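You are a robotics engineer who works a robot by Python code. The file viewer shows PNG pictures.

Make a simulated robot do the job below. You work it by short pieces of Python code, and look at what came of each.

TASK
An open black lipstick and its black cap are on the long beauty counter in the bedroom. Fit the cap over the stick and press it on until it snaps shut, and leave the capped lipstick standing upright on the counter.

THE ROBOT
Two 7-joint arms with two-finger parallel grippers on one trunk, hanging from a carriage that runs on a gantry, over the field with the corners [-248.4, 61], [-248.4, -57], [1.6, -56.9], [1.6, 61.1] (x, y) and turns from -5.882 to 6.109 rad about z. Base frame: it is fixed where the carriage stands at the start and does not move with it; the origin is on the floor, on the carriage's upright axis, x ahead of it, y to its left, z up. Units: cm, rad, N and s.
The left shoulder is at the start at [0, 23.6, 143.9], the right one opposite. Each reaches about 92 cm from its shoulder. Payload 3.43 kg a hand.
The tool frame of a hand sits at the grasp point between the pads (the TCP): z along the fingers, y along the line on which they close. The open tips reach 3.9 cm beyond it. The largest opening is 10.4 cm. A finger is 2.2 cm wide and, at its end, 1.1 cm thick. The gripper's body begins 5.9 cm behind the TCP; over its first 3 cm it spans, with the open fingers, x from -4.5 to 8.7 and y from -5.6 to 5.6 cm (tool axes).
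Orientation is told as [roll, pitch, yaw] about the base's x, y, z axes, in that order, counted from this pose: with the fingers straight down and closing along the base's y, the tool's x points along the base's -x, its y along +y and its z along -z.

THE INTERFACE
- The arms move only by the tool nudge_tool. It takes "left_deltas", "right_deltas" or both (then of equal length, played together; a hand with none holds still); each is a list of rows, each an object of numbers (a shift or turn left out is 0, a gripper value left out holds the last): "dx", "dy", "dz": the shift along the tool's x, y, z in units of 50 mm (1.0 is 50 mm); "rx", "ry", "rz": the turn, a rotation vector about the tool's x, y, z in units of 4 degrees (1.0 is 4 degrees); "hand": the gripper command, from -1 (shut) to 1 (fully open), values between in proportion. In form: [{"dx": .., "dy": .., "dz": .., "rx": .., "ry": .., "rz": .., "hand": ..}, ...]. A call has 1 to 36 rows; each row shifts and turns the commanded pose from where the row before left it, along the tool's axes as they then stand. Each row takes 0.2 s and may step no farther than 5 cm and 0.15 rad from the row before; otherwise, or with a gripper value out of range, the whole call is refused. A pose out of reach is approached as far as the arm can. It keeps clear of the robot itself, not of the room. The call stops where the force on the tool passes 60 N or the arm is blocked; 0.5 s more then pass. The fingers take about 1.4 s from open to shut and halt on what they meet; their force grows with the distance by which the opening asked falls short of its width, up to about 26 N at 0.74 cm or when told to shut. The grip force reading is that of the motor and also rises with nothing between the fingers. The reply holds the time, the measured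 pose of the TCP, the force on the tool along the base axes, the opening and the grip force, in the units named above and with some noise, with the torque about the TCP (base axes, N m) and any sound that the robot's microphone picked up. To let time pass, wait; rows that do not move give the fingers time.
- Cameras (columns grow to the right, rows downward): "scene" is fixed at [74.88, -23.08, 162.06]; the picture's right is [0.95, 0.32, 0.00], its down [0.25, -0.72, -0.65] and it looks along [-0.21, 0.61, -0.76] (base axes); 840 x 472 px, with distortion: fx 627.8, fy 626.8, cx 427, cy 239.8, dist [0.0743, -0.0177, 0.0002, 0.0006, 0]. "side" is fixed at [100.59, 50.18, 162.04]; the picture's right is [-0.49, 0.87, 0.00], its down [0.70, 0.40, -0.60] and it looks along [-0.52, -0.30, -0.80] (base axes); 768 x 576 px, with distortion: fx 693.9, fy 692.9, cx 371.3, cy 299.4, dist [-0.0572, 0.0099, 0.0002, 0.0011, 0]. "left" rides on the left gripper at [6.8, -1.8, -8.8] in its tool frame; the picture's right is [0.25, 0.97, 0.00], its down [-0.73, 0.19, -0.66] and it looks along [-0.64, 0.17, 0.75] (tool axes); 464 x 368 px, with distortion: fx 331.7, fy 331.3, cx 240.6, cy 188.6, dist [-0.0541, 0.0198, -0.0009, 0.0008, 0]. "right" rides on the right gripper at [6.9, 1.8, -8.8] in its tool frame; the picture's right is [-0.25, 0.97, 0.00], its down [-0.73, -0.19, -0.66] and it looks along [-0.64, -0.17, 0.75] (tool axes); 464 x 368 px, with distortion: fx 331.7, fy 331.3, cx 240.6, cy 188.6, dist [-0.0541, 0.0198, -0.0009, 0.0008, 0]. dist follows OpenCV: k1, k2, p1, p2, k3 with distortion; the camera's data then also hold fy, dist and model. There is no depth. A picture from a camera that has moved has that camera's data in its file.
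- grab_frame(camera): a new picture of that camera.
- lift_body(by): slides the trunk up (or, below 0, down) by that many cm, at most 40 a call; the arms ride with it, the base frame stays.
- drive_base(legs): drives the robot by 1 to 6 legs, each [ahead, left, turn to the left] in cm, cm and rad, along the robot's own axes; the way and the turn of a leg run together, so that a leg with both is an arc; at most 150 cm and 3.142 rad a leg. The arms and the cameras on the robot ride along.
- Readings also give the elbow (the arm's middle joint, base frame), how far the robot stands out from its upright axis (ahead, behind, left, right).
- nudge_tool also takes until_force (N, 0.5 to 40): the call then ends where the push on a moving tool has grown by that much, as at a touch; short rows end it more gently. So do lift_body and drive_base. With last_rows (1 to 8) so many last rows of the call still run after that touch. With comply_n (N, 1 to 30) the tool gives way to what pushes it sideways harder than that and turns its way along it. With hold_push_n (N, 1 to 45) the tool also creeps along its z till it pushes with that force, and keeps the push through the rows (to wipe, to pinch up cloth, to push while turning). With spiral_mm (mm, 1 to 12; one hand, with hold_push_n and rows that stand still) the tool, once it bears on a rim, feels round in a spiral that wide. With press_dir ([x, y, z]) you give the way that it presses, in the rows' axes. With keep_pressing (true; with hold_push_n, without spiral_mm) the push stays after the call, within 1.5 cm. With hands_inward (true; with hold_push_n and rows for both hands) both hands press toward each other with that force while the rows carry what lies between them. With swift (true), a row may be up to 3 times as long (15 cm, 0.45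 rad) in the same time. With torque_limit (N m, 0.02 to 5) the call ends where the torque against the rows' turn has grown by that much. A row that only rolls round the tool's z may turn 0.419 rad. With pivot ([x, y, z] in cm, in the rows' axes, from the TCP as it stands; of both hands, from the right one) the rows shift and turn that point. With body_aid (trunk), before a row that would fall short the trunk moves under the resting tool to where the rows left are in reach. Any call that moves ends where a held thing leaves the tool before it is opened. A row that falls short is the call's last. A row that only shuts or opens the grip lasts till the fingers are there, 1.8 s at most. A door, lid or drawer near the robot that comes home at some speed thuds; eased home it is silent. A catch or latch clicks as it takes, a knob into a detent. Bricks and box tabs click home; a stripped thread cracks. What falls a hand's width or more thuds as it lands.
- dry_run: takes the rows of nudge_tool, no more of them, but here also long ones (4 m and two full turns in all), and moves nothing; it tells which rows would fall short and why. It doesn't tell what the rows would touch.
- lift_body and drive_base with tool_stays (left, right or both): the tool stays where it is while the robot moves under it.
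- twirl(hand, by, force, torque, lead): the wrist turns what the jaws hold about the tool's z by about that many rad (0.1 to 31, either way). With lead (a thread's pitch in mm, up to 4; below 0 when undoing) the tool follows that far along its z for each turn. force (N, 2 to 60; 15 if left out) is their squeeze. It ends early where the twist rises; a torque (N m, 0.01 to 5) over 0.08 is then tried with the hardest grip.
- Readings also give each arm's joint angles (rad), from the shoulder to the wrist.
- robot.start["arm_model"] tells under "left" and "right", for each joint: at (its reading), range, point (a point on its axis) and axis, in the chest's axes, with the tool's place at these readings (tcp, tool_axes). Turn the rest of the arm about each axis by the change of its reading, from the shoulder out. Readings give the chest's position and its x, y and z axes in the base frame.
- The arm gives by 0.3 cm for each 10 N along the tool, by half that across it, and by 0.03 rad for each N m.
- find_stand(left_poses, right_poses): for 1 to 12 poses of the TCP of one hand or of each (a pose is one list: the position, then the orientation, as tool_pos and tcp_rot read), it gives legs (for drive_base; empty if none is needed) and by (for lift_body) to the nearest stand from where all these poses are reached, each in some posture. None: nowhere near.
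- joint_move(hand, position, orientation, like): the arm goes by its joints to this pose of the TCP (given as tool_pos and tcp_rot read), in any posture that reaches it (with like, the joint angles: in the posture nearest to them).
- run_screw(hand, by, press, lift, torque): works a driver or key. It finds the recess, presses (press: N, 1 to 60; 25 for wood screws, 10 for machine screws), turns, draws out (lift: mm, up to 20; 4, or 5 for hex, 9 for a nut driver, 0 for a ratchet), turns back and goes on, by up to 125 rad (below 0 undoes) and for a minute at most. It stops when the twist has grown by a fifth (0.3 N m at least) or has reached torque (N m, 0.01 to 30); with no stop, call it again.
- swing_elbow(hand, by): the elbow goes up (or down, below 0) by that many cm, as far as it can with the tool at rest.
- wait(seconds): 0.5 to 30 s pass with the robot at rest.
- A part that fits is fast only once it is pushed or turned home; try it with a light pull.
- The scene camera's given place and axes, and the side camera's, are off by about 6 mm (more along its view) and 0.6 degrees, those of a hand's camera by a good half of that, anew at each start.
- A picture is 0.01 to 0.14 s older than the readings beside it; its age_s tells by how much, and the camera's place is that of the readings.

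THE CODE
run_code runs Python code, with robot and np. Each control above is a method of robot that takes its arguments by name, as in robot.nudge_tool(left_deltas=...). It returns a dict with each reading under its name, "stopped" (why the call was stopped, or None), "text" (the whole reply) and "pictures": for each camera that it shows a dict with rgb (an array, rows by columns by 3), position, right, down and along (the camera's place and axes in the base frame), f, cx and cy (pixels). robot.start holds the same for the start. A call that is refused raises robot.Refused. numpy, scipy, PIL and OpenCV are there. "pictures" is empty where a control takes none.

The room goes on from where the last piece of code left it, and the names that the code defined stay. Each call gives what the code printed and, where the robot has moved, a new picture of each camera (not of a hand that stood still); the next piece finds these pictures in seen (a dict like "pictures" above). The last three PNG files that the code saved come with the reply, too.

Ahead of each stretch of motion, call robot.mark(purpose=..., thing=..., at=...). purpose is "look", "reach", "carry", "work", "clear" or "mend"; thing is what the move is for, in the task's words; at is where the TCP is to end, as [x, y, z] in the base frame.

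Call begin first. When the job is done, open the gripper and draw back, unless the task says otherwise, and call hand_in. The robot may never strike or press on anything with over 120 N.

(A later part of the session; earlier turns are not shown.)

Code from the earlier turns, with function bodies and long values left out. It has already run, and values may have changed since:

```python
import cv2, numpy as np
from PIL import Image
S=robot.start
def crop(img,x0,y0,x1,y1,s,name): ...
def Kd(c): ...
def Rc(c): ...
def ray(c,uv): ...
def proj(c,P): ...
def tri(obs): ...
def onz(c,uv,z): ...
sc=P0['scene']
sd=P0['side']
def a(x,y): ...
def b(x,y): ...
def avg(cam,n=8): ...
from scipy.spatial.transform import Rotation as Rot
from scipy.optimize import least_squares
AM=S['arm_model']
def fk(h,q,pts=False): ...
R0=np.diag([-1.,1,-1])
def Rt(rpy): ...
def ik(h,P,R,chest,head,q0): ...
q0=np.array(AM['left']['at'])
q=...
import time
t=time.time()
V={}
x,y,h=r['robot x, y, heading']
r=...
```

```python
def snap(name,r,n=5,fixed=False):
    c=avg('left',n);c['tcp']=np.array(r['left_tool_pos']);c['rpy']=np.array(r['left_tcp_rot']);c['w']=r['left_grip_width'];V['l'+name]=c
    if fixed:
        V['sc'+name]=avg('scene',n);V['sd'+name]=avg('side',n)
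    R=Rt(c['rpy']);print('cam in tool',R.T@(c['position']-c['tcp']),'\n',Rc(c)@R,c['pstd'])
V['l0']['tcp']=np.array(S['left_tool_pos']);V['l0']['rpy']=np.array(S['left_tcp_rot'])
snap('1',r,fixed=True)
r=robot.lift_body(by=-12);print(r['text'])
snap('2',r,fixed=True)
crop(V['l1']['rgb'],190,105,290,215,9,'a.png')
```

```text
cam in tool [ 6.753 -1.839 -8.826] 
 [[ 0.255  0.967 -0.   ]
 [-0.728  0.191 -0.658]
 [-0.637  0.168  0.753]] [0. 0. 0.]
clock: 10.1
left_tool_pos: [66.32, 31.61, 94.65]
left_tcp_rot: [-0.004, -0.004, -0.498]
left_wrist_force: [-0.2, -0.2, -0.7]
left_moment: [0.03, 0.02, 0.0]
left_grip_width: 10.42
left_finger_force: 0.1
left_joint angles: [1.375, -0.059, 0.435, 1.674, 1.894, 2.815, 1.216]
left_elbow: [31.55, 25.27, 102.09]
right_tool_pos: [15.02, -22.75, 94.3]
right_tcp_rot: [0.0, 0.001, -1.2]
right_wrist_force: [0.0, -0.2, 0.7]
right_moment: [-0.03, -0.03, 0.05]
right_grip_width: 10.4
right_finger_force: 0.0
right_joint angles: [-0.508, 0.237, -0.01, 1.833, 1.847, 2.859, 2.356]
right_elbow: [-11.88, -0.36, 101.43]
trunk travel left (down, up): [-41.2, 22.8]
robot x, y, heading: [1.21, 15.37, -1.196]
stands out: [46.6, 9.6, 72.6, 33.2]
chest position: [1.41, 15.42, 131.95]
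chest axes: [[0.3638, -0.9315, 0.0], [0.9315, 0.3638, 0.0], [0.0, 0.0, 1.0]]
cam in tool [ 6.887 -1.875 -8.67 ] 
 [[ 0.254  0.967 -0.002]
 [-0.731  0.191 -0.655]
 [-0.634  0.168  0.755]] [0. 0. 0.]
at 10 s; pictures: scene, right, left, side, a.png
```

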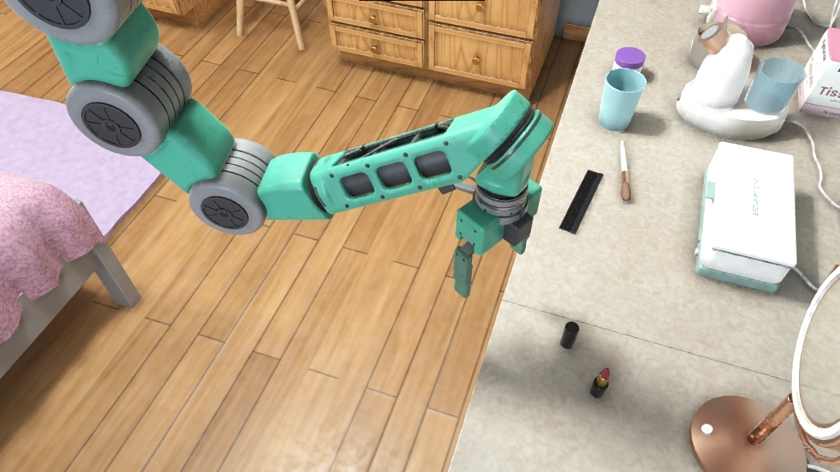

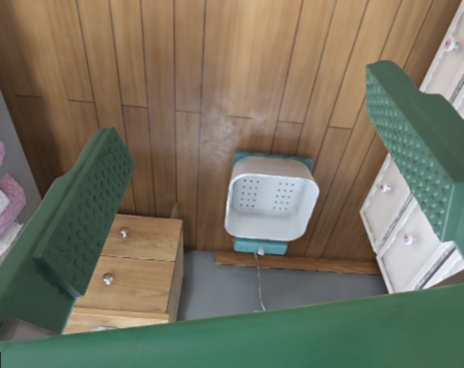

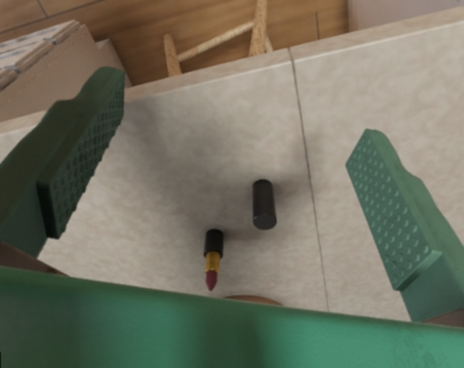

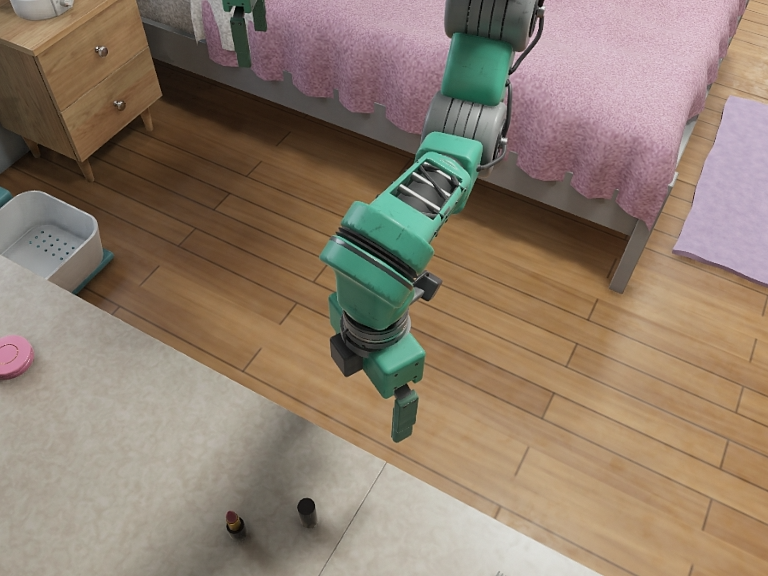

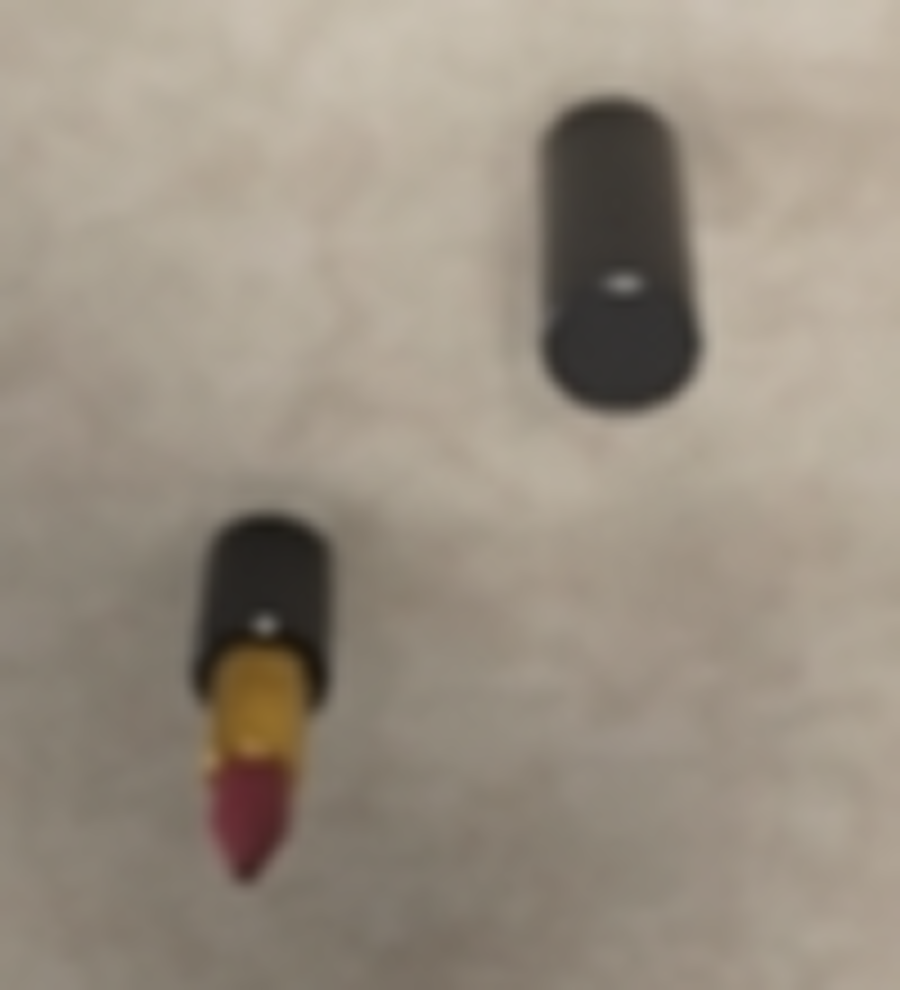

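```python
from scipy.ndimage import map_coordinates, gaussian_filter1d
from scipy.spatial import ConvexHull
TH=np.linspace(0,2*np.pi,120,endpoint=False)
def circ(x,y,z,r): return np.c_[x+r*np.cos(TH),y+r*np.sin(TH),np.full(len(TH),z)]
def hull2(p): return p[ConvexHull(p).vertices]
def sil(c,x,y,z0,z1,r): return hull2(proj(c,np.r_[circ(x,y,z0,r),circ(x,y,z1,r)]))
def resample(p,step=1.0):
    q=np.r_[p,p[:1]];s=np.r_[0,np.cumsum(np.linalg.norm(np.diff(q,axis=0),axis=1))]
    t=np.arange(0,s[-1],step);P=np.c_[np.interp(t,s,q[:,0]),np.interp(t,s,q[:,1])]
    T=np.roll(P,-1,0)-np.roll(P,1,0);T/=np.linalg.norm(T,axis=1)[:,None]
    N=np.c_[T[:,1],-T[:,0]]
    if np.mean(np.sum(N*(P-P.mean(0)),1))<0:N=-N
    return P,N
def sdist(poly,pts):
    e=np.roll(poly,-1,0)-poly;n=np.c_[e[:,1],-e[:,0]];n/=np.linalg.norm(n,axis=1)[:,None]
    if np.mean(np.sum(n*(poly-poly.mean(0)),1))<0:n=-n
    return np.max(pts@n.T-np.sum(n*poly,1),1)
def samp(img,P): return np.stack([map_coordinates(img[...,k],[P[...,1],P[...,0]],order=1,mode='nearest') for k in range(3)],-1)
def istable(o): return (o[0]>55) and 0.85<o[1]/o[0]<1.04 and 0.72<o[2]/o[0]<1.02
def edges(c,poly,w=3.,step=1.0,okin=lambda i,o:i.mean()<0.62*o.mean() and abs(i[0]-i[2])<22 and i[1]<i[0]*1.12+2,ch=None):
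    P,N=resample(poly,step);s=np.arange(-w-2.5,w+2.51,.1);out=[];H,W=c['rgbf'].shape[:2]
    for p,n in zip(P,N):
        if not(4<p[0]<W-5 and 4<p[1]<H-5):continue
        v=samp(c['rgbf'],p+s[:,None]*n);g=v.mean(1) if ch is None else v@np.array(ch);d=gaussian_filter1d(g,5,order=1)
        i=25+np.argmax(d[25:-25]);vi=v[i-22];vo=v[i+22]
        if i<=25 or i>=len(s)-26 or not istable(vo) or not okin(vi,vo):continue
        mid=(g[i-22]+g[i+22])/2;seg=g[i-22:i+23];j=np.where((seg[:-1]<=mid)&(seg[1:]>mid))[0]
        if len(j)==0:continue
        j=j[np.argmin(abs(j-22))];out.append(p+n*(s[i-22+j]+.1*(mid-seg[j])/(seg[j+1]-seg[j])))
    return np.array(out).reshape(-1,2)
def blob(c,uv,rad=40):
    g=c['rgbf'];m=(g.max(2)<85)&(abs(g[...,1]-g[...,0])<9)
    n,lab,st,cen=cv2.connectedComponentsWithStats(m.astype(np.uint8))
    k=[i for i in range(1,n) if st[i,4]>40];i=min(k,key=lambda i:np.linalg.norm(cen[i]-uv));return cen[i]
def track(c,poly,cen=None,w=4,**kw):
    poly=poly.copy()
    if cen is not None: poly+=np.array(cen)-(poly.max(0)+poly.min(0))/2
    for ww in(w,3,2.5):
        E=edges(c,poly,ww,**kw);m=poly.mean(0)
        s=least_squares(lambda t:np.r_[sdist((poly-m)*(1+t[2])+m+t[:2],E),t[2]*10],[0,0,0],loss='soft_l1',f_scale=.4)
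        poly=(poly-m)*(1+s.x[2])+m+s.x[:2]
    return E
def view(c,box,s,polys=(),pts=(),gain=1):
    x0,y0,x1,y1=[int(v) for v in box];x0=max(x0,0);y0=max(y0,0)
    im=cv2.resize(np.clip(255*(c['rgbf'][y0:y1,x0:x1]/255)**(1/gain),0,255).astype(np.uint8),None,fx=s,fy=s,interpolation=cv2.INTER_CUBIC)
    T=lambda p:((np.array(p)-[x0,y0]+.5)*s-.5)
    for p in polys: cv2.polylines(im,[(T(p)*16).astype(np.int32)],True,(0,255,255),1,cv2.LINE_AA,4)
    for E in pts:
        for p in E: cv2.circle(im,tuple(int(round(v)) for v in T(p)),1,(255,0,0),-1)
    return im
def tile(ims,name,cols=4):
    h=max(i.shape[0] for i in ims);w=max(i.shape[1] for i in ims);rows=(len(ims)+cols-1)//cols
    o=np.zeros((h*rows,w*min(cols,len(ims)),3),np.uint8)
    for k,i in enumerate(ims): o[k//cols*h:k//cols*h+i.shape[0],k%cols*w:k%cols*w+i.shape[1]]=i
    Image.fromarray(o).save(name)
cap=[79.2,29.8,80.2,84.6,1.05];base=[84.6,23.4,80.2,82.8,1.1]
E={}
for v,o,cen in[('sc0','cap',(569.5,334.7)),('sc0','base',(599,386.5)),('sd0','cap',(306.8,512.3)),('sd0','base',(236.3,528.3)),('l0','cap',(85.2,207.6)),('l1','cap',(258.6,132.8)),('l1','base',(218.8,174)),('l2','cap',(264,204)),('l2','base',(213.5,245))]:
    E[v,o]=track(V[v],sil(V[v],*(cap if o=='cap' else base)),cen);print(v,o,len(E[v,o]))
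tile([view(V[v],np.r_[E[v,o].mean(0)-32,E[v,o].mean(0)+32],5,[sil(V[v],*(cap if o=='cap' else base))],[E[v,o]]) for v,o in E],'a.png')
crop(V['l2']['rgb'],190,170,290,300,8,'b.png')
print(seen['left']['position'],V['l2']['position'],r['pictures'].keys())
```

```text
sc0 cap 73
sc0 base 40
sd0 cap 74
sd0 base 38
l0 cap 80
l1 cap 90
l1 base 42
l2 cap 127
l2 base 66
[ 59.36  33.3  103.3 ] [ 59.36  33.3  103.3 ] dict_keys([])
at 10 s; pictures: a.png, b.png
```

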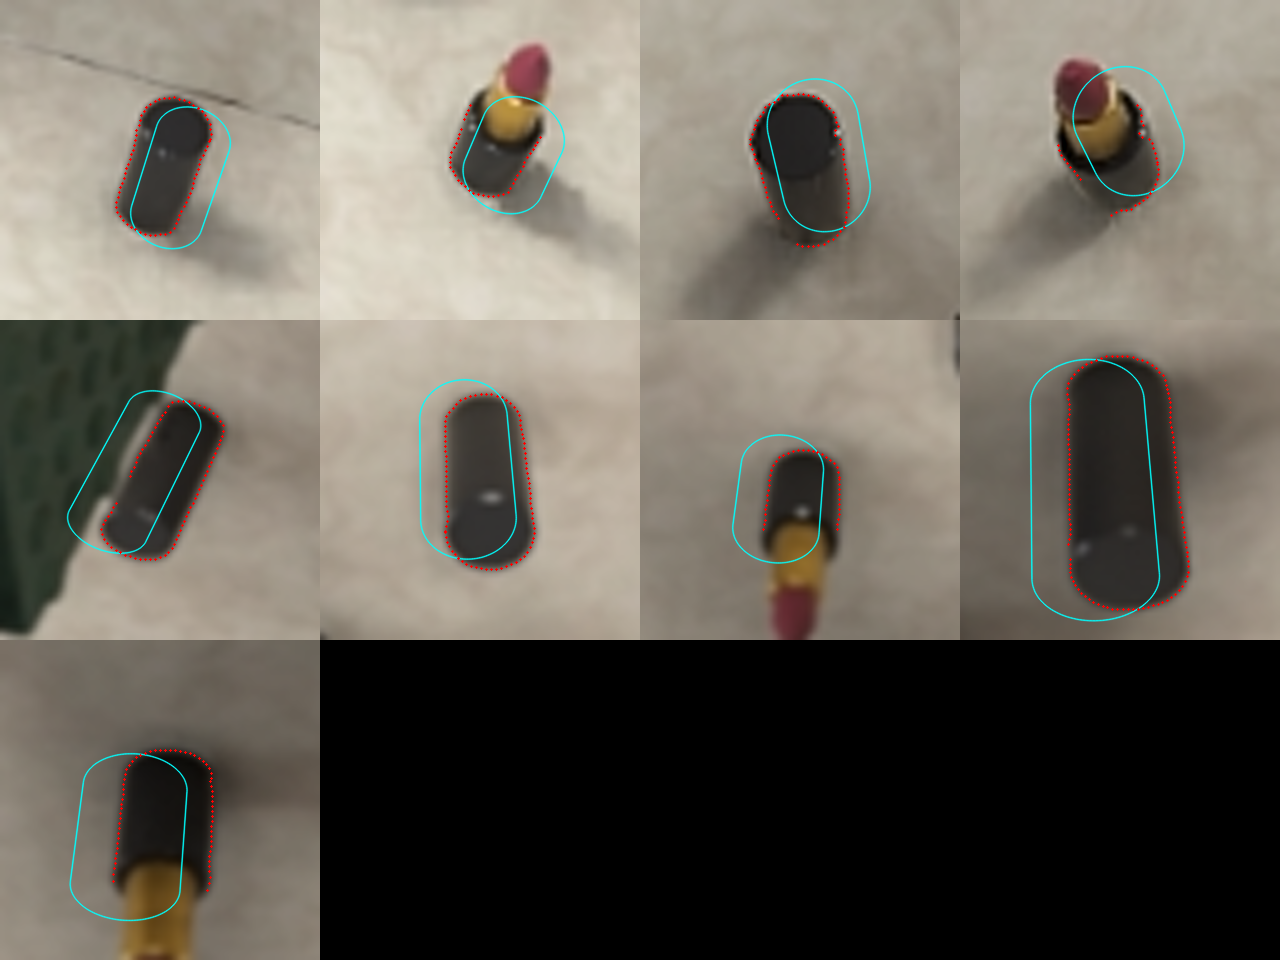

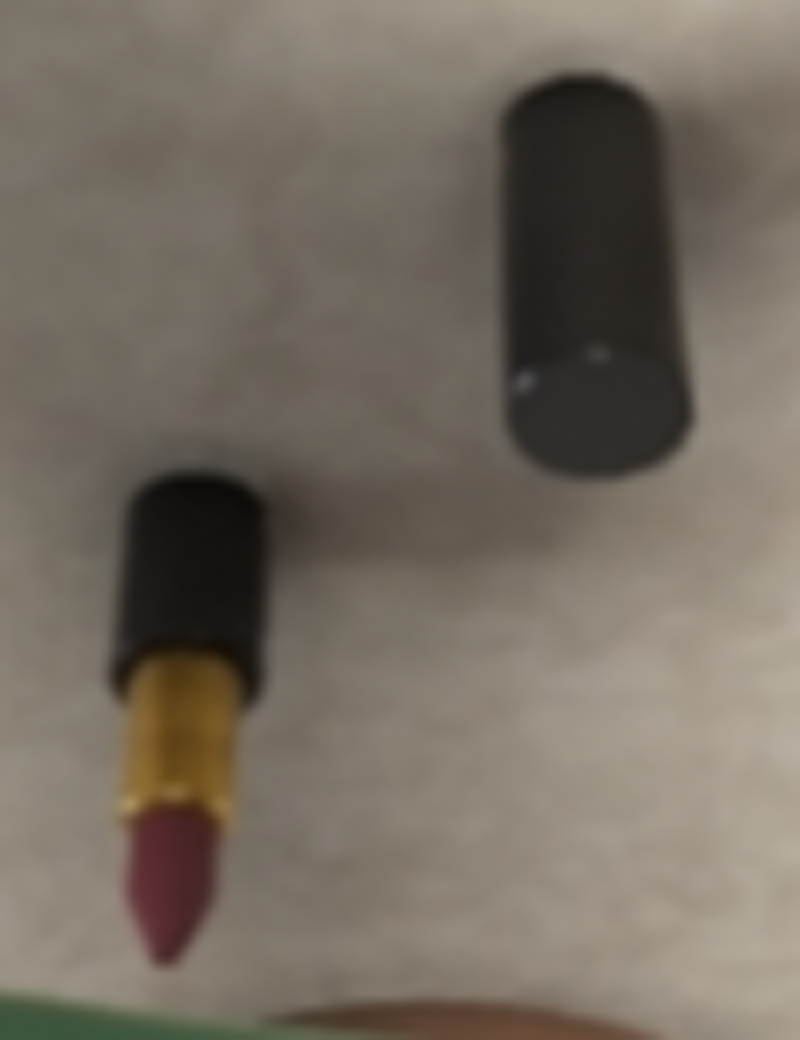

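```python
def adj(c,*ps):
    R=Rc(c);pos=np.array(c['position'],float)
    for p in ps:
        pos=pos+R.T@p[:3];R=Rot.from_rotvec(p[3:]).as_matrix()@R
    d=dict(c);d['position']=pos;d['right'],d['down'],d['along']=R;return d
def camof(v,x,hv):
    if v[:2]=='sc':return adj(V[v],x[9:15])
    if v[:2]=='sd':return adj(V[v],x[15:21])
    i=hv.index(v);return adj(V[v],x[27+6*i:33+6*i],x[21:27])
def BA(E,extra=None):
    hv=sorted({v for v,o in E if v[0]=='l'})
    x0=np.r_[79.4,30.3,84.8,24,80.2,4.4,1.0,2.6,1.0,np.zeros(18+6*len(hv))]
    sg=np.r_[[.5]*3,[.008]*3,[.5]*3,[.008]*3,[.25]*3,[.005]*3,np.tile([.05]*3+[.002]*3,len(hv))]
    def f(x,parts=False):
        out=[]
        for (v,o),e in E.items():
            c=camof(v,x,hv)
            p=sil(c,x[0],x[1],x[4],x[4]+x[5],x[6]) if o=='cap' else sil(c,x[2],x[3],x[4],x[4]+x[7],x[8])
            out.append(sdist(p,e)/0.8)
        if parts:return out
        return np.r_[np.concatenate(out),x[9:]/sg,extra(x) if extra else []]
    s=least_squares(f,x0,x_scale=np.r_[[.1]*9,sg]);C=np.linalg.inv(s.jac.T@s.jac)
    print('capxy basexy zt hc rc hb rb',s.x[:9],'\nsd',np.sqrt(np.diag(C))[:9]);print(s.x[9:].reshape(-1,6))
    print({k:round(float(np.sqrt(np.mean(p**2))*.8),2) for k,p in zip(E,f(s.x,True))});return s.x,hv
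X,hv=BA(E)
# hand camera in tool frame
CT=dict(V['l2']);CT['position']=np.array([6.8,-1.8,-8.75]);CT['right'],CT['down'],CT['along']=np.array([[.2535,.9673,0],[-.7292,.191,-.657],[-.6356,.1666,.7538]])
pts=[proj(CT,[[sx*1.1,sy*5.21,z] for sx,z in((-1,-2),(-1,3.9),(1,3.9),(1,-2))]) for sy in(-1,1)]
print(pts)
tile([view(V['l1'],(20,55,140,250),5,[pts[0]],gain=1.6),view(V['l1'],(335,115,464,310),5,[pts[1]],gain=1.3)],'a.png')
```

```text
capxy basexy zt hc rc hb rb [79.656 30.301 85.148 23.898 79.546  4.604  0.962 26.668  0.957] 
sd [ 0.237  0.219  0.25   0.229  0.346  0.043  0.008 24.771  0.01 ]
[[ 0.238 -0.015 -0.423  0.004 -0.005  0.006]
 [ 0.336  0.658  0.362 -0.    -0.004 -0.005]
 [ 0.045 -0.023 -0.134 -0.003  0.001 -0.002]
 [ 0.001 -0.    -0.016 -0.     0.    -0.   ]
 [ 0.01  -0.039  0.007 -0.002 -0.001 -0.   ]
 [-0.01   0.038  0.003  0.002  0.001 -0.   ]]
{('sc0', 'cap'): 0.18, ('sc0', 'base'): 0.21, ('sd0', 'cap'): 0.37, ('sd0', 'base'): 0.45, ('l0', 'cap'): 0.32, ('l1', 'cap'): 0.17, ('l1', 'base'): 0.11, ('l2', 'cap'): 0.19, ('l2', 'base'): 0.17}
[array([[ 59.342, 211.539],
       [116.205, 113.459],
       [117.427,  63.784],
       [ 50.814, 151.309]]), array([[379.605, 265.928],
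       [340.959, 163.156],
       [363.191, 123.95 ],
       [417.347, 223.585]])]
at 10 s; pictures: a.png
```

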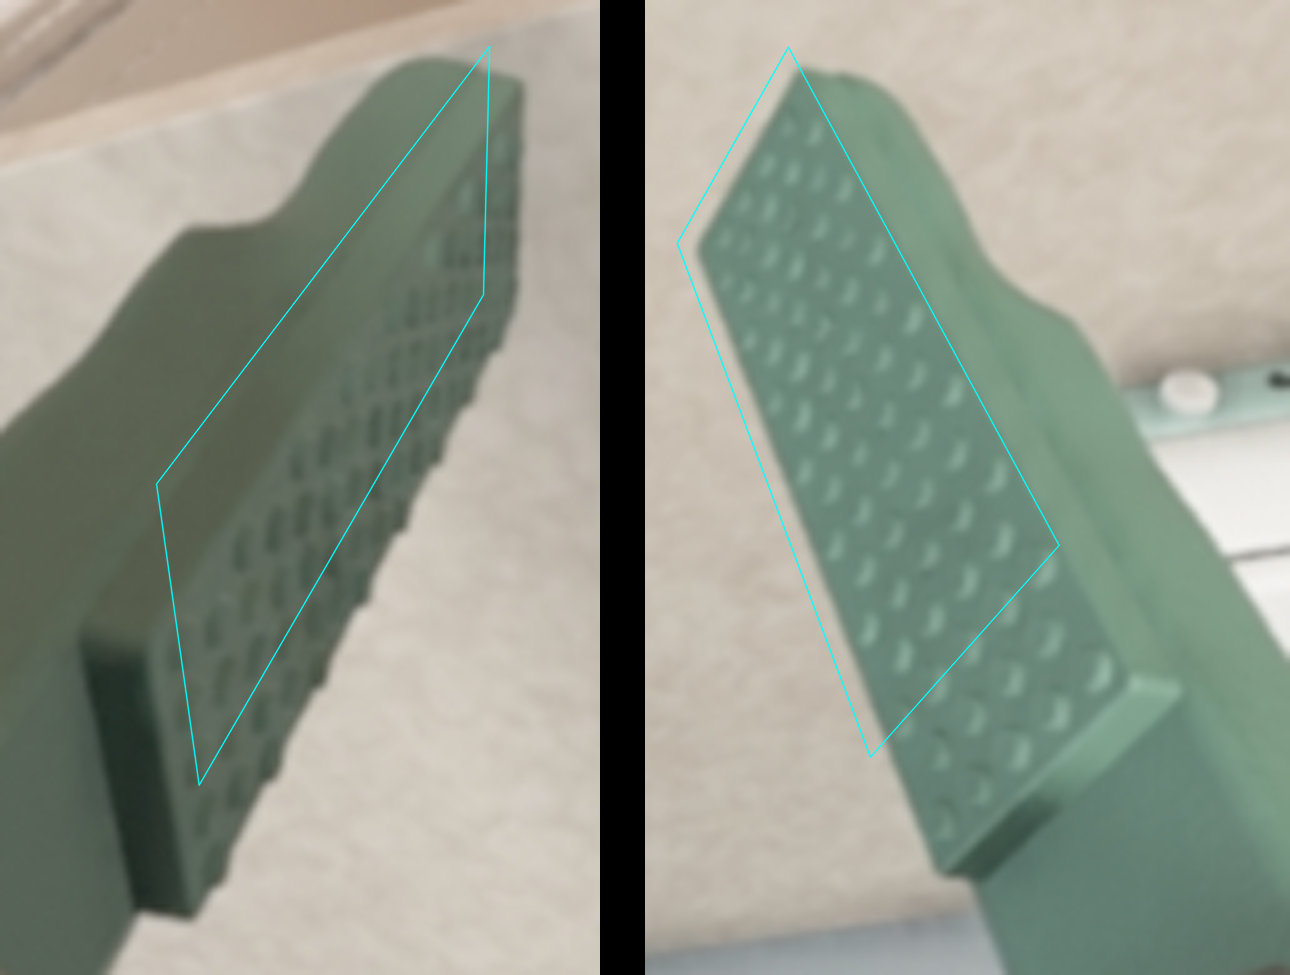

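```python
FP=np.array([(124.4,70.8),(123.0,113.6),(49.2,183.6),(58.4,238.2),(365.6,128.2),(345.0,164.2),(432.2,250.0),(393.6,289.0)])
def fpts(p):
    wt,wb,zt,zb,yy=p
    return np.array([[sx*w,sy*yy,z] for sy in(-1,1) for w,z in((wt,zt),(wb,zb)) for sx in(1,-1)])
def BA(E,quiet=False):
    hv=sorted({v for v,o in E if v[0]=='l'});n=27+6*len(hv)
    x0=np.r_[79.6,30.3,85.1,23.9,79.8,4.55,.97,2.6,.97,np.zeros(18+6*len(hv)),.95,1.0,3.85,-3,5.25]
    sg=np.r_[[.5]*3,[.008]*3,[.5]*3,[.008]*3,[.25]*3,[.005]*3,np.tile([.05]*3+[.002]*3,len(hv))]
    def f(x,parts=False):
        out=[]
        for (v,o),e in E.items():
            c=camof(v,x,hv)
            p=sil(c,x[0],x[1],x[4],x[4]+x[5],x[6]) if o=='cap' else sil(c,x[2],x[3],x[4],x[4]+x[7],x[8])
            d=sdist(p,e);out.append(d/(1+(d/.7)**2)**.25/0.8)
        fr=((proj(adj(CT,x[21:27]),fpts(x[n:]))-FP)*np.array([1,.4,1,1,1,1,1,1])[:,None]).ravel()/0.7
        if parts:return out,fr
        return np.r_[np.concatenate(out),x[9:n]/sg,fr,(x[n+2]-3.87)/.06,(x[n+4]-5.24)/.04,(x[7]-2.6)/.1]
    s=least_squares(f,x0,x_scale=np.r_[[.1]*9,sg,[.1]*5]);C=np.linalg.inv(s.jac.T@s.jac)
    print('capxy basexy zt hc rc hb rb',s.x[:9],'\nsd',np.sqrt(np.diag(C))[:9]);print(s.x[9:n].reshape(-1,6),s.x[n:])
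    o,fr=f(s.x,True)
    print({k:round(float(np.sqrt(np.mean(p**2))*.8),2) for k,p in zip(E,o)},fr*.7);return s.x,hv
X,hv=BA(E)
c=camof('l2',X,hv)
for nm,uv in[('sleeve top',(190+176/8-.5,170+812/8-.5)),('tip',(190+165/8-.5,170+968/8-.5)),('base top',(190+187/8-.5,170+678/8-.5))]:
    o,v=ray(c,uv);t=((X[2:4]-o[:2])@v[:2])/(v[:2]@v[:2]);print(nm,o+t*v-[X[2],X[3],X[4]],t/331.7)
```

```text
capxy basexy zt hc rc hb rb [79.5   30.078 84.979 23.679 79.79   4.572  0.961  2.65   0.96 ] 
sd [0.149 0.075 0.169 0.096 0.22  0.04  0.008 0.088 0.01 ]
[[ 0.162  0.005 -0.489  0.004 -0.004  0.005]
 [ 0.21   0.504  0.388 -0.002 -0.004 -0.005]
 [-0.221 -0.09  -0.293  0.     0.001 -0.006]
 [ 0.003 -0.006 -0.011 -0.     0.    -0.   ]
 [ 0.006 -0.045  0.005 -0.003 -0.001  0.   ]
 [-0.004  0.05   0.003  0.002  0.001 -0.   ]] [ 1.031  1.033  3.876 -2.975  5.226]
{('sc0', 'cap'): 0.17, ('sc0', 'base'): 0.21, ('sd0', 'cap'): 0.33, ('sd0', 'base'): 0.36, ('l0', 'cap'): 0.29, ('l1', 'cap'): 0.16, ('l1', 'base'): 0.11, ('l2', 'cap'): 0.18, ('l2', 'base'): 0.16} [ 0.167  0.302  0.015  1.113 -0.112 -0.581 -0.05  -0.113 -0.281 -0.104 -0.203 -0.161  0.126  0.607  0.195 -0.16 ]
sleeve top [-0.001 -0.002  4.717] 0.10089569099927415
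tip [0.002 0.007 6.882] 0.09734197024358542
base top [0.003 0.007 2.674] 0.1045125649281598
at 10 s; pictures: none, as the robot has not moved
```

```python
def ease(n):
    t=np.linspace(0,1,n+1);return 3*t**2-2*t**3
def mkrows(Ps,Rs,hands=None):
    rows=[]
    for i in range(1,len(Ps)):
        d=Rs[i-1].T@(np.array(Ps[i])-np.array(Ps[i-1]))/5
        w=Rot.from_matrix(Rs[i-1].T@Rs[i]).as_rotvec()/np.radians(4)
        row=dict(zip(('dx','dy','dz','rx','ry','rz'),map(float,np.r_[d,w])))
        if hands is not None:row['hand']=float(hands[i])
        rows.append(row)
    return rows
def bez(ctrl,s):
    from math import comb
    n=len(ctrl)-1;return sum(comb(n,k)*((1-s)**(n-k)*s**k)[:,None]*np.array(ctrl[k],float) for k in range(n+1))
def path(ctrl,Ra,Rb,n,w0=None,w1=None):
    s=ease(n);rv=Rot.from_matrix(Ra.T@Rb).as_rotvec()
    return mkrows(bez(ctrl,s),[Ra@Rot.from_rotvec(rv*t).as_matrix() for t in s],None if w0 is None else np.clip((w0+(w1-w0)*s)/5.2-1,-1,1))
YAW=-0.95
Pc=np.array([66.26,31.59,94.66]);Rcur=Rt([-0.001,-0.001,-0.499]);RG=Rt([0,0,YAW])
Pn=np.array([79.5,30.08,89.8])
rows=path([Pc,[77,30.3,94],Pn],Rcur,RG,10,10.4,5.6)
d=robot.dry_run(left_deltas=rows);print(d['text'])
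robot.mark(purpose='reach',thing='black cap',at=[79.5,30.08,85.2])
r=robot.nudge_tool(left_deltas=rows);print(r['text'],r['pictures'].keys());Pc=Pn
snap('3',r,fixed=True)
```

```text
every row is in reach
clock: 12.4
left_tool_pos: [79.52, 29.97, 89.74]
left_tcp_rot: [-0.004, 0.002, -0.944]
left_wrist_force: [1.0, 0.5, 1.2]
left_moment: [0.01, 0.0, -0.01]
left_grip_width: 5.7
left_finger_force: 0.0
left_joint angles: [1.307, 0.449, 0.14, 1.222, 2.314, 2.283, 1.258]
left_elbow: [42.21, 26.06, 106.15]
right_tool_pos: [15.02, -22.73, 94.27]
right_tcp_rot: [0.0, 0.001, -1.2]
right_wrist_force: [0.0, 0.0, 0.2]
right_moment: [0.01, -0.05, -0.02]
right_grip_width: 10.4
right_finger_force: 0.0
right_joint angles: [-0.508, 0.237, -0.01, 1.833, 1.848, 2.859, 2.358]
right_elbow: [-11.88, -0.36, 101.43]
left joints allow a turn about the tool's z of: [4.363, -1.745]
trunk travel left (down, up): [-41.2, 22.8]
robot x, y, heading: [1.21, 15.37, -1.196]
stands out: [46.6, 9.6, 84.3, 33.2]
chest position: [1.41, 15.42, 131.95]
chest axes: [[0.3638, -0.9315, 0.0], [0.9315, 0.3638, 0.0], [0.0, 0.0, 1.0]] dict_keys([])
cam in tool [ 6.801 -1.679 -8.85 ] 
 [[ 0.252  0.968  0.002]
 [-0.729  0.191 -0.657]
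 [-0.636  0.164  0.754]] [0. 0. 0.]
at 12 s; pictures: scene, left, side
```

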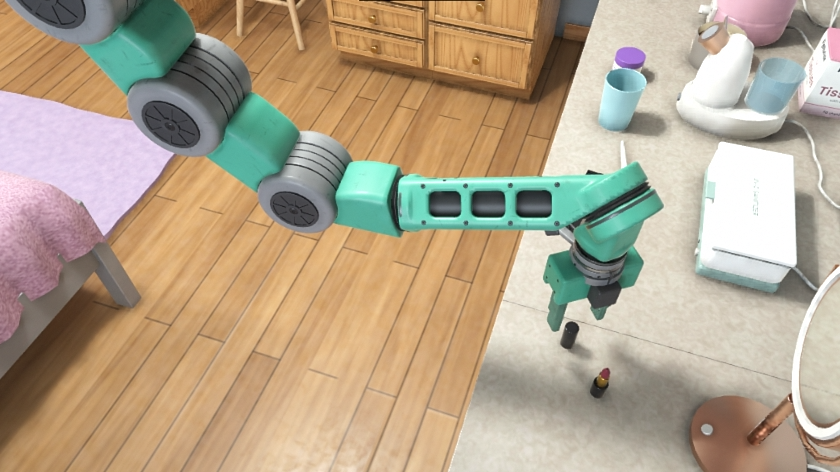

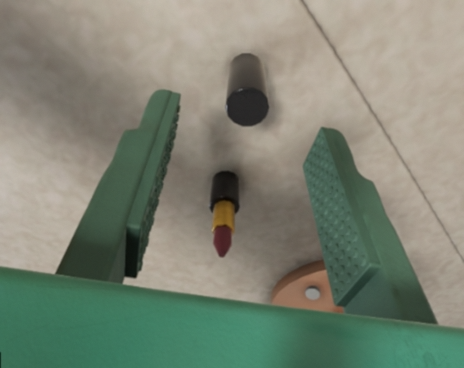

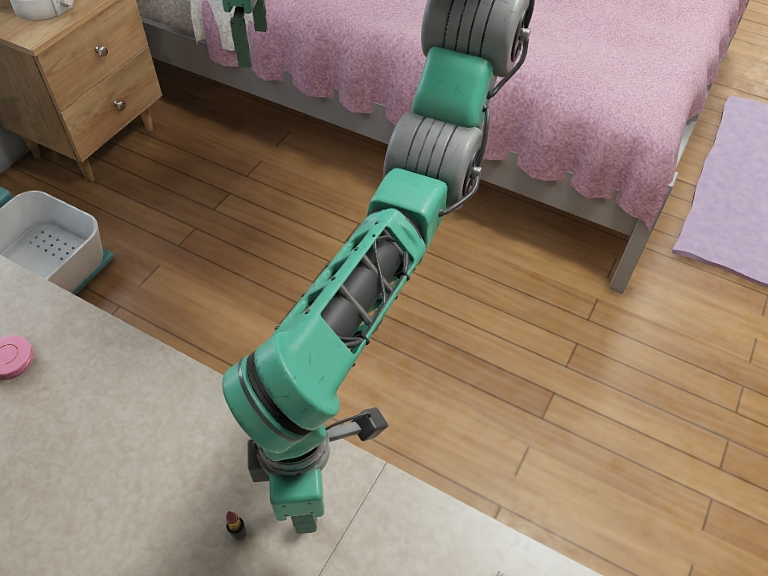

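```python
def capm(X):return (X[0],X[1],X[4],X[4]+X[5],X[6])
def basem(X):return (X[2],X[3],X[4],X[4]+X[7],X[8])
c=adj(V['l3'],X[21:27])
E['l3','cap']=track(c,sil(c,*capm(X)),w=5,okin=lambda i,o:i.mean()<0.8*o.mean() and abs(i[0]-i[2])<28);E['l3','base']=track(c,sil(c,*basem(X)),w=5)
X,hv=BA(E)
c=camof('l3',X,hv)
def toolpose(c):
    ct=adj(CT,X[21:27]);R=Rc(c).T@Rc(ct);return c['position']-R@ct['position'],R
def rpy(R):return Rot.from_matrix(R@R0).as_euler('xyz')
for cc in(c,adj(V['l3'],X[21:27])):
    T,R=toolpose(cc);print(T,rpy(R),'cap in tool',R.T@(np.r_[X[:2],X[4]+X[5]]-T))
tile([view(c,(190,40,300,270),5,[sil(c,*capm(X)),sil(c,*basem(X)),sil(c,X[2],X[3],X[4]+2.65,X[4]+4.7,.73)],[E['l3','cap'],E['l3','base']]),view(c,(190,40,300,270),5,gain=1.5)],'a.png')
```

```text
capxy basexy zt hc rc hb rb [79.604 30.082 85.087 23.707 80.009  4.587  0.959  2.729  0.962] 
sd [0.078 0.052 0.093 0.071 0.145 0.032 0.006 0.059 0.007]
[[ 0.215 -0.054 -0.574  0.004 -0.005  0.006]
 [ 0.17   0.457  0.324 -0.002 -0.003 -0.003]
 [-0.244 -0.184 -0.286  0.007 -0.001 -0.006]
 [-0.016 -0.005 -0.023 -0.     0.002 -0.   ]
 [ 0.006 -0.029  0.001 -0.003 -0.001 -0.   ]
 [-0.005  0.116 -0.011  0.004  0.    -0.001]
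 [-0.005 -0.094  0.021  0.001 -0.001 -0.001]] [ 1.026  1.042  3.875 -2.943  5.237]
{('sc0', 'cap'): 0.17, ('sc0', 'base'): 0.21, ('sd0', 'cap'): 0.32, ('sd0', 'base'): 0.36, ('l0', 'cap'): 0.31, ('l1', 'cap'): 0.15, ('l1', 'base'): 0.19, ('l2', 'cap'): 0.24, ('l2', 'base'): 0.19, ('l3', 'cap'): 0.41, ('l3', 'base'): 0.21} [-0.453  0.075 -0.198  0.942  0.039 -0.154  0.261  0.268  0.051 -0.169  0.075 -0.528  0.166  0.465 -0.131 -0.476]
[79.571 30.057 89.77 ] [-0.004  0.001 -0.946] cap in tool [-0.003  0.062  5.174]
[79.598 30.019 89.839] [-0.006  0.002 -0.946] cap in tool [0.039 0.074 5.243]
at 12 s; pictures: a.png
```

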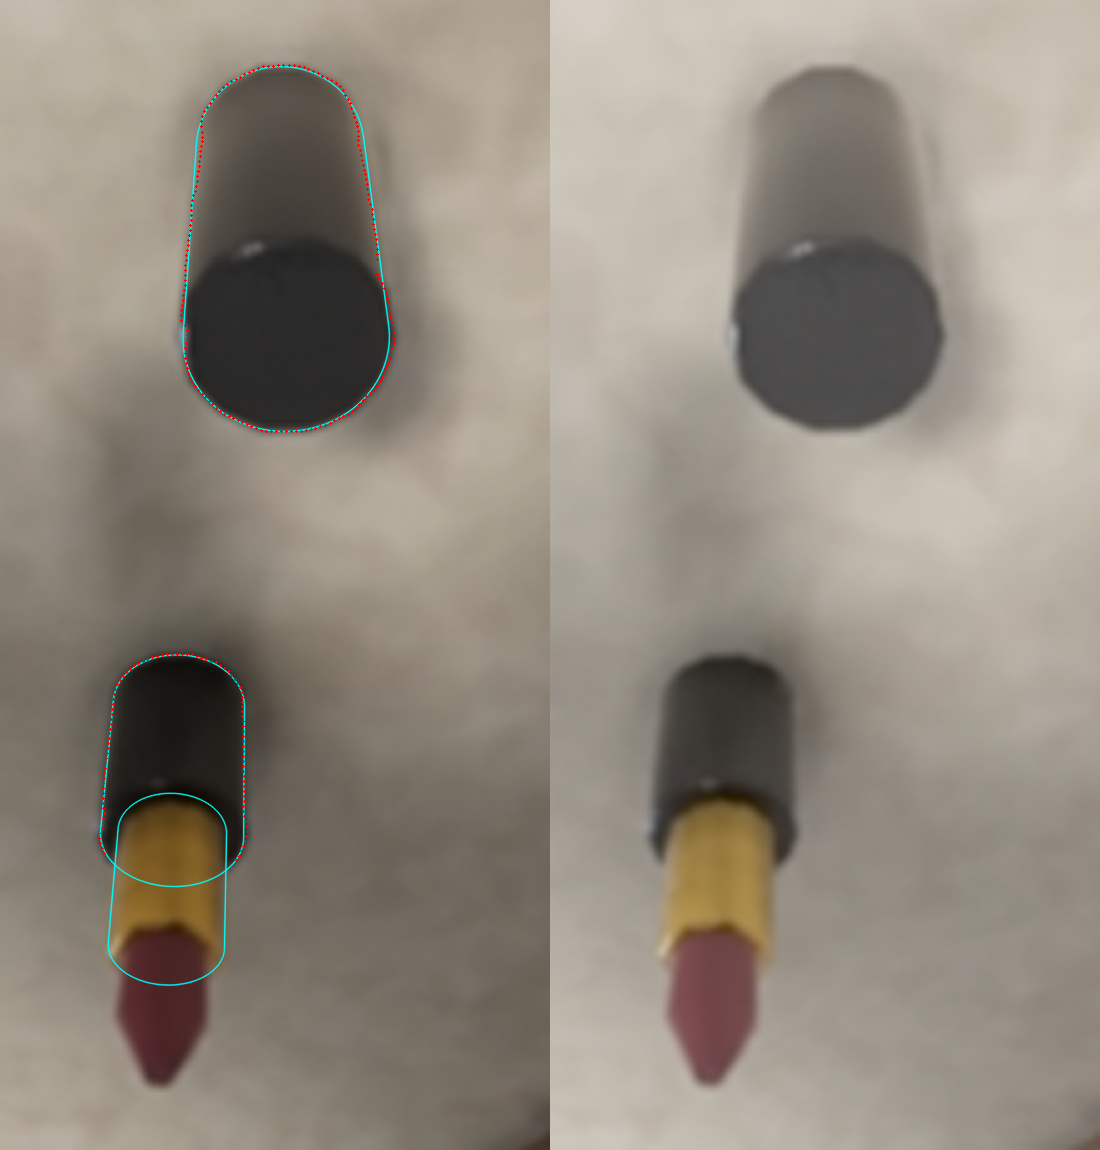

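```python
Pn=np.array([79.57,30.11,85.35])
robot.mark(purpose='reach',thing='black cap',at=Pn.tolist())
RG2=Rt([0.002,0,YAW])
r=robot.nudge_tool(left_deltas=path([Pc,Pn],RG,RG2,5,5.6,3.4));Pc=Pn;RG=RG2
def brief(r):print({k:r[k] for k in('stopped','clock','left_tool_pos','left_tcp_rot','left_wrist_force','left_moment','left_grip_width','left_finger_force')},[l for l in r['text'].split('\n') if not l.startswith(('left','right','chest','trunk','robot x','stands','clock'))])
brief(r);snap('4',r,fixed=True)
c=adj(V['l4'],X[21:27]);T,R=toolpose(c);off=R.T@(np.r_[X[:2],X[4]+2.5]-T);print(off)
if r['stopped'] is None and abs(off[:2]).max()<0.25:
    r=robot.nudge_tool(left_deltas=[{'hand':-1}]);brief(r);snap('5',r,fixed=True)
    tile([view(V[k],(190,60,330,260),4,[sil(adj(V[k],X[21:27]),*capm(X))],gain=1.4) for k in('l4','l5')],'a.png')
```

```text
{'stopped': None, 'clock': 14.2, 'left_tool_pos': [79.54, 30.14, 85.35], 'left_tcp_rot': [0.0, -0.001, -0.944], 'left_wrist_force': [-0.1, -0.5, 0.2], 'left_moment': [-0.02, -0.04, -0.01], 'left_grip_width': 3.27, 'left_finger_force': 0.0} []
cam in tool [ 6.827 -1.852 -8.807] 
 [[ 0.252  0.968 -0.002]
 [-0.731  0.189 -0.656]
 [-0.634  0.167  0.755]] [0. 0. 0.]
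[-0.13   0.062  2.887]
{'stopped': None, 'clock': 14.9, 'left_tool_pos': [79.56, 30.13, 85.36], 'left_tcp_rot': [0.0, -0.001, -0.944], 'left_wrist_force': [-0.3, 0.3, 1.1], 'left_moment': [0.04, -0.01, -0.02], 'left_grip_width': 2.23, 'left_finger_force': 25.9} []
cam in tool [ 6.827 -1.852 -8.807] 
 [[ 0.252  0.968 -0.002]
 [-0.731  0.189 -0.656]
 [-0.634  0.167  0.755]] [0. 0. 0.]
at 15 s; pictures: scene, left, side, a.png
```

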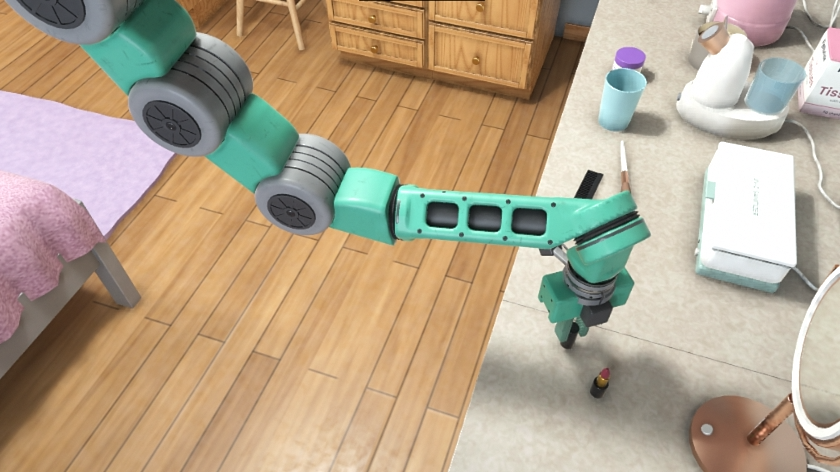

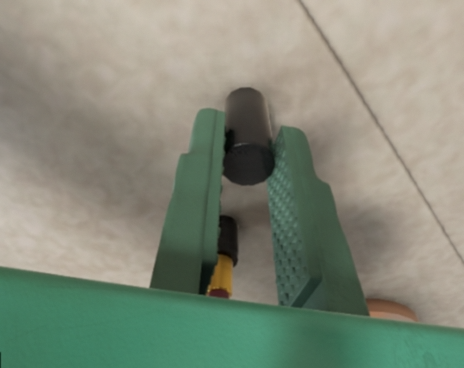

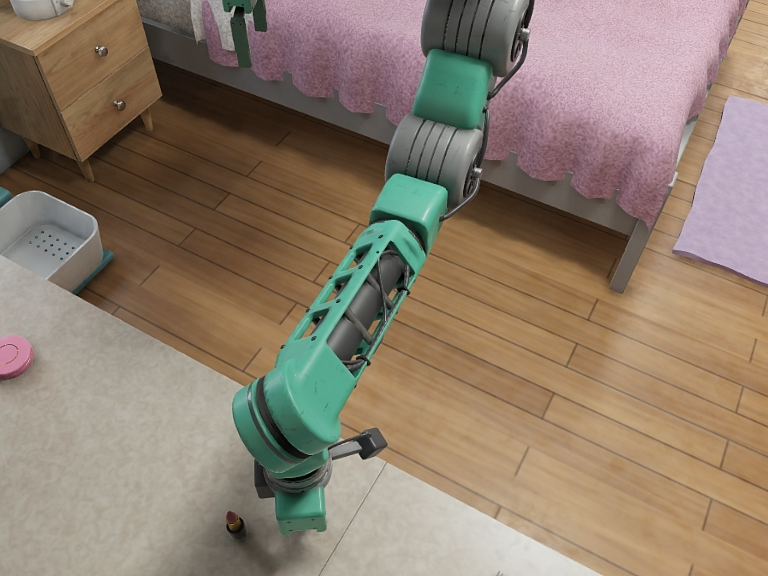

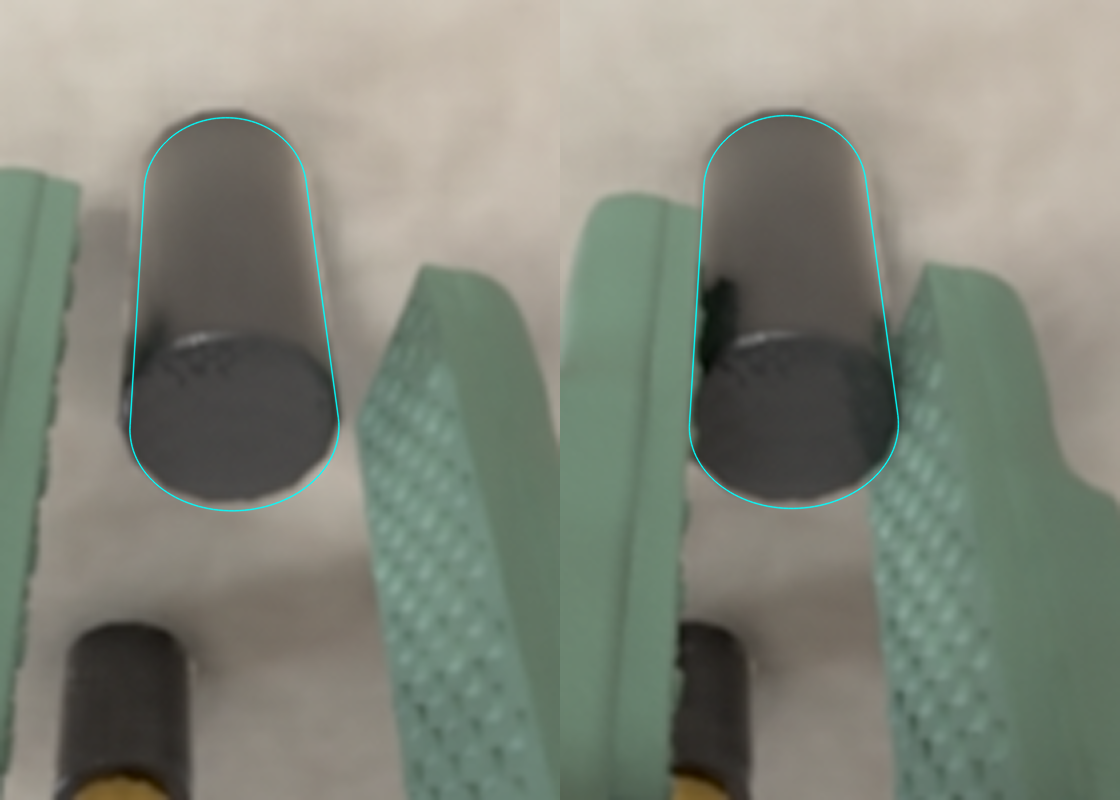

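```python
c=adj(V['l4'],X[21:27])
E['l4','cap']=track(c,sil(c,*capm(X)),w=5,okin=lambda i,o:i.mean()<0.8*o.mean() and abs(i[0]-i[2])<28);E['l4','base']=track(c,sil(c,*basem(X)),w=5)
X,hv=BA(E)
c=camof('l4',X,hv);T4,R4=toolpose(c);print(T4,rpy(R4),R4.T@(np.r_[X[:2],X[4]]-T4))
D=X[2:4]-X[:2];print(D)
Pn=Pc+np.r_[D,7.8]
ctrl=[Pc,Pc+[0,0,7],Pc+np.r_[D*.1,9.5],Pc+np.r_[D*.8,9],Pn]
pp=bez(ctrl,ease(12));print(np.c_[np.linalg.norm(pp[:,:2]-Pn[:2],axis=1),pp[:,2]-Pc[2]].T)
robot.mark(purpose='carry',thing='black cap',at=Pn.tolist())
r=robot.nudge_tool(left_deltas=path(ctrl,RG,RG,12));Pc=Pn;brief(r);snap('6',r,n=6,fixed=True)
tile([view(V['l6'],(190,10,310,200),5,gain=1.4),view(V['sc6'],(570,325,640,404),12,gain=1.4)],'a.png')
```

```text
capxy basexy zt hc rc hb rb [79.538 30.119 85.009 23.763 80.041  4.582  0.962  2.722  0.968] 
sd [0.063 0.044 0.076 0.061 0.13  0.028 0.005 0.037 0.005]
[[ 0.206 -0.085 -0.472  0.003 -0.005  0.006]
 [ 0.141  0.451  0.455 -0.002 -0.004 -0.001]
 [-0.258 -0.162 -0.295  0.006 -0.002 -0.006]
 [-0.018  0.002 -0.025  0.     0.002 -0.   ]
 [ 0.004 -0.031  0.001 -0.003 -0.001 -0.   ]
 [-0.002  0.111 -0.02   0.003 -0.    -0.001]
 [-0.018 -0.119 -0.007  0.    -0.001 -0.001]
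 [ 0.016  0.025  0.039  0.    -0.001 -0.001]] [ 1.028  1.041  3.874 -2.954  5.239]
{('sc0', 'cap'): 0.17, ('sc0', 'base'): 0.23, ('sd0', 'cap'): 0.31, ('sd0', 'base'): 0.37, ('l0', 'cap'): 0.33, ('l1', 'cap'): 0.16, ('l1', 'base'): 0.22, ('l2', 'cap'): 0.25, ('l2', 'base'): 0.19, ('l3', 'cap'): 0.41, ('l3', 'base'): 0.21, ('l4', 'cap'): 0.52, ('l4', 'base'): 0.25} [-0.446  0.104 -0.214  0.98   0.088 -0.18   0.202  0.276 -0.118 -0.138 -0.089 -0.448  0.234  0.419  0.018 -0.503]
[79.531 30.139 85.385] [ 0.003  0.001 -0.946] [-0.026 -0.023  5.345]
[ 5.472 -6.356]
[[8.387 8.385 8.353 8.208 7.817 7.051 5.871 4.388 2.848 1.53  0.62  0.141 0.   ]
 [0.    0.541 1.928 3.739 5.553 7.047 8.05  8.538 8.605 8.413 8.129 7.893 7.8  ]]
{'stopped': None, 'clock': 17.7, 'left_tool_pos': [84.99, 23.68, 93.18], 'left_tcp_rot': [0.001, -0.002, -0.947], 'left_wrist_force': [0.3, 0.5, 0.9], 'left_moment': [0.01, -0.04, -0.05], 'left_grip_width': 2.23, 'left_finger_force': 25.5} []
cam in tool [ 6.74  -1.695 -8.715] 
 [[ 0.254  0.967 -0.003]
 [-0.731  0.19  -0.656]
 [-0.634  0.169  0.755]] [0. 0. 0.]
at 18 s; pictures: scene, left, side, a.png
```

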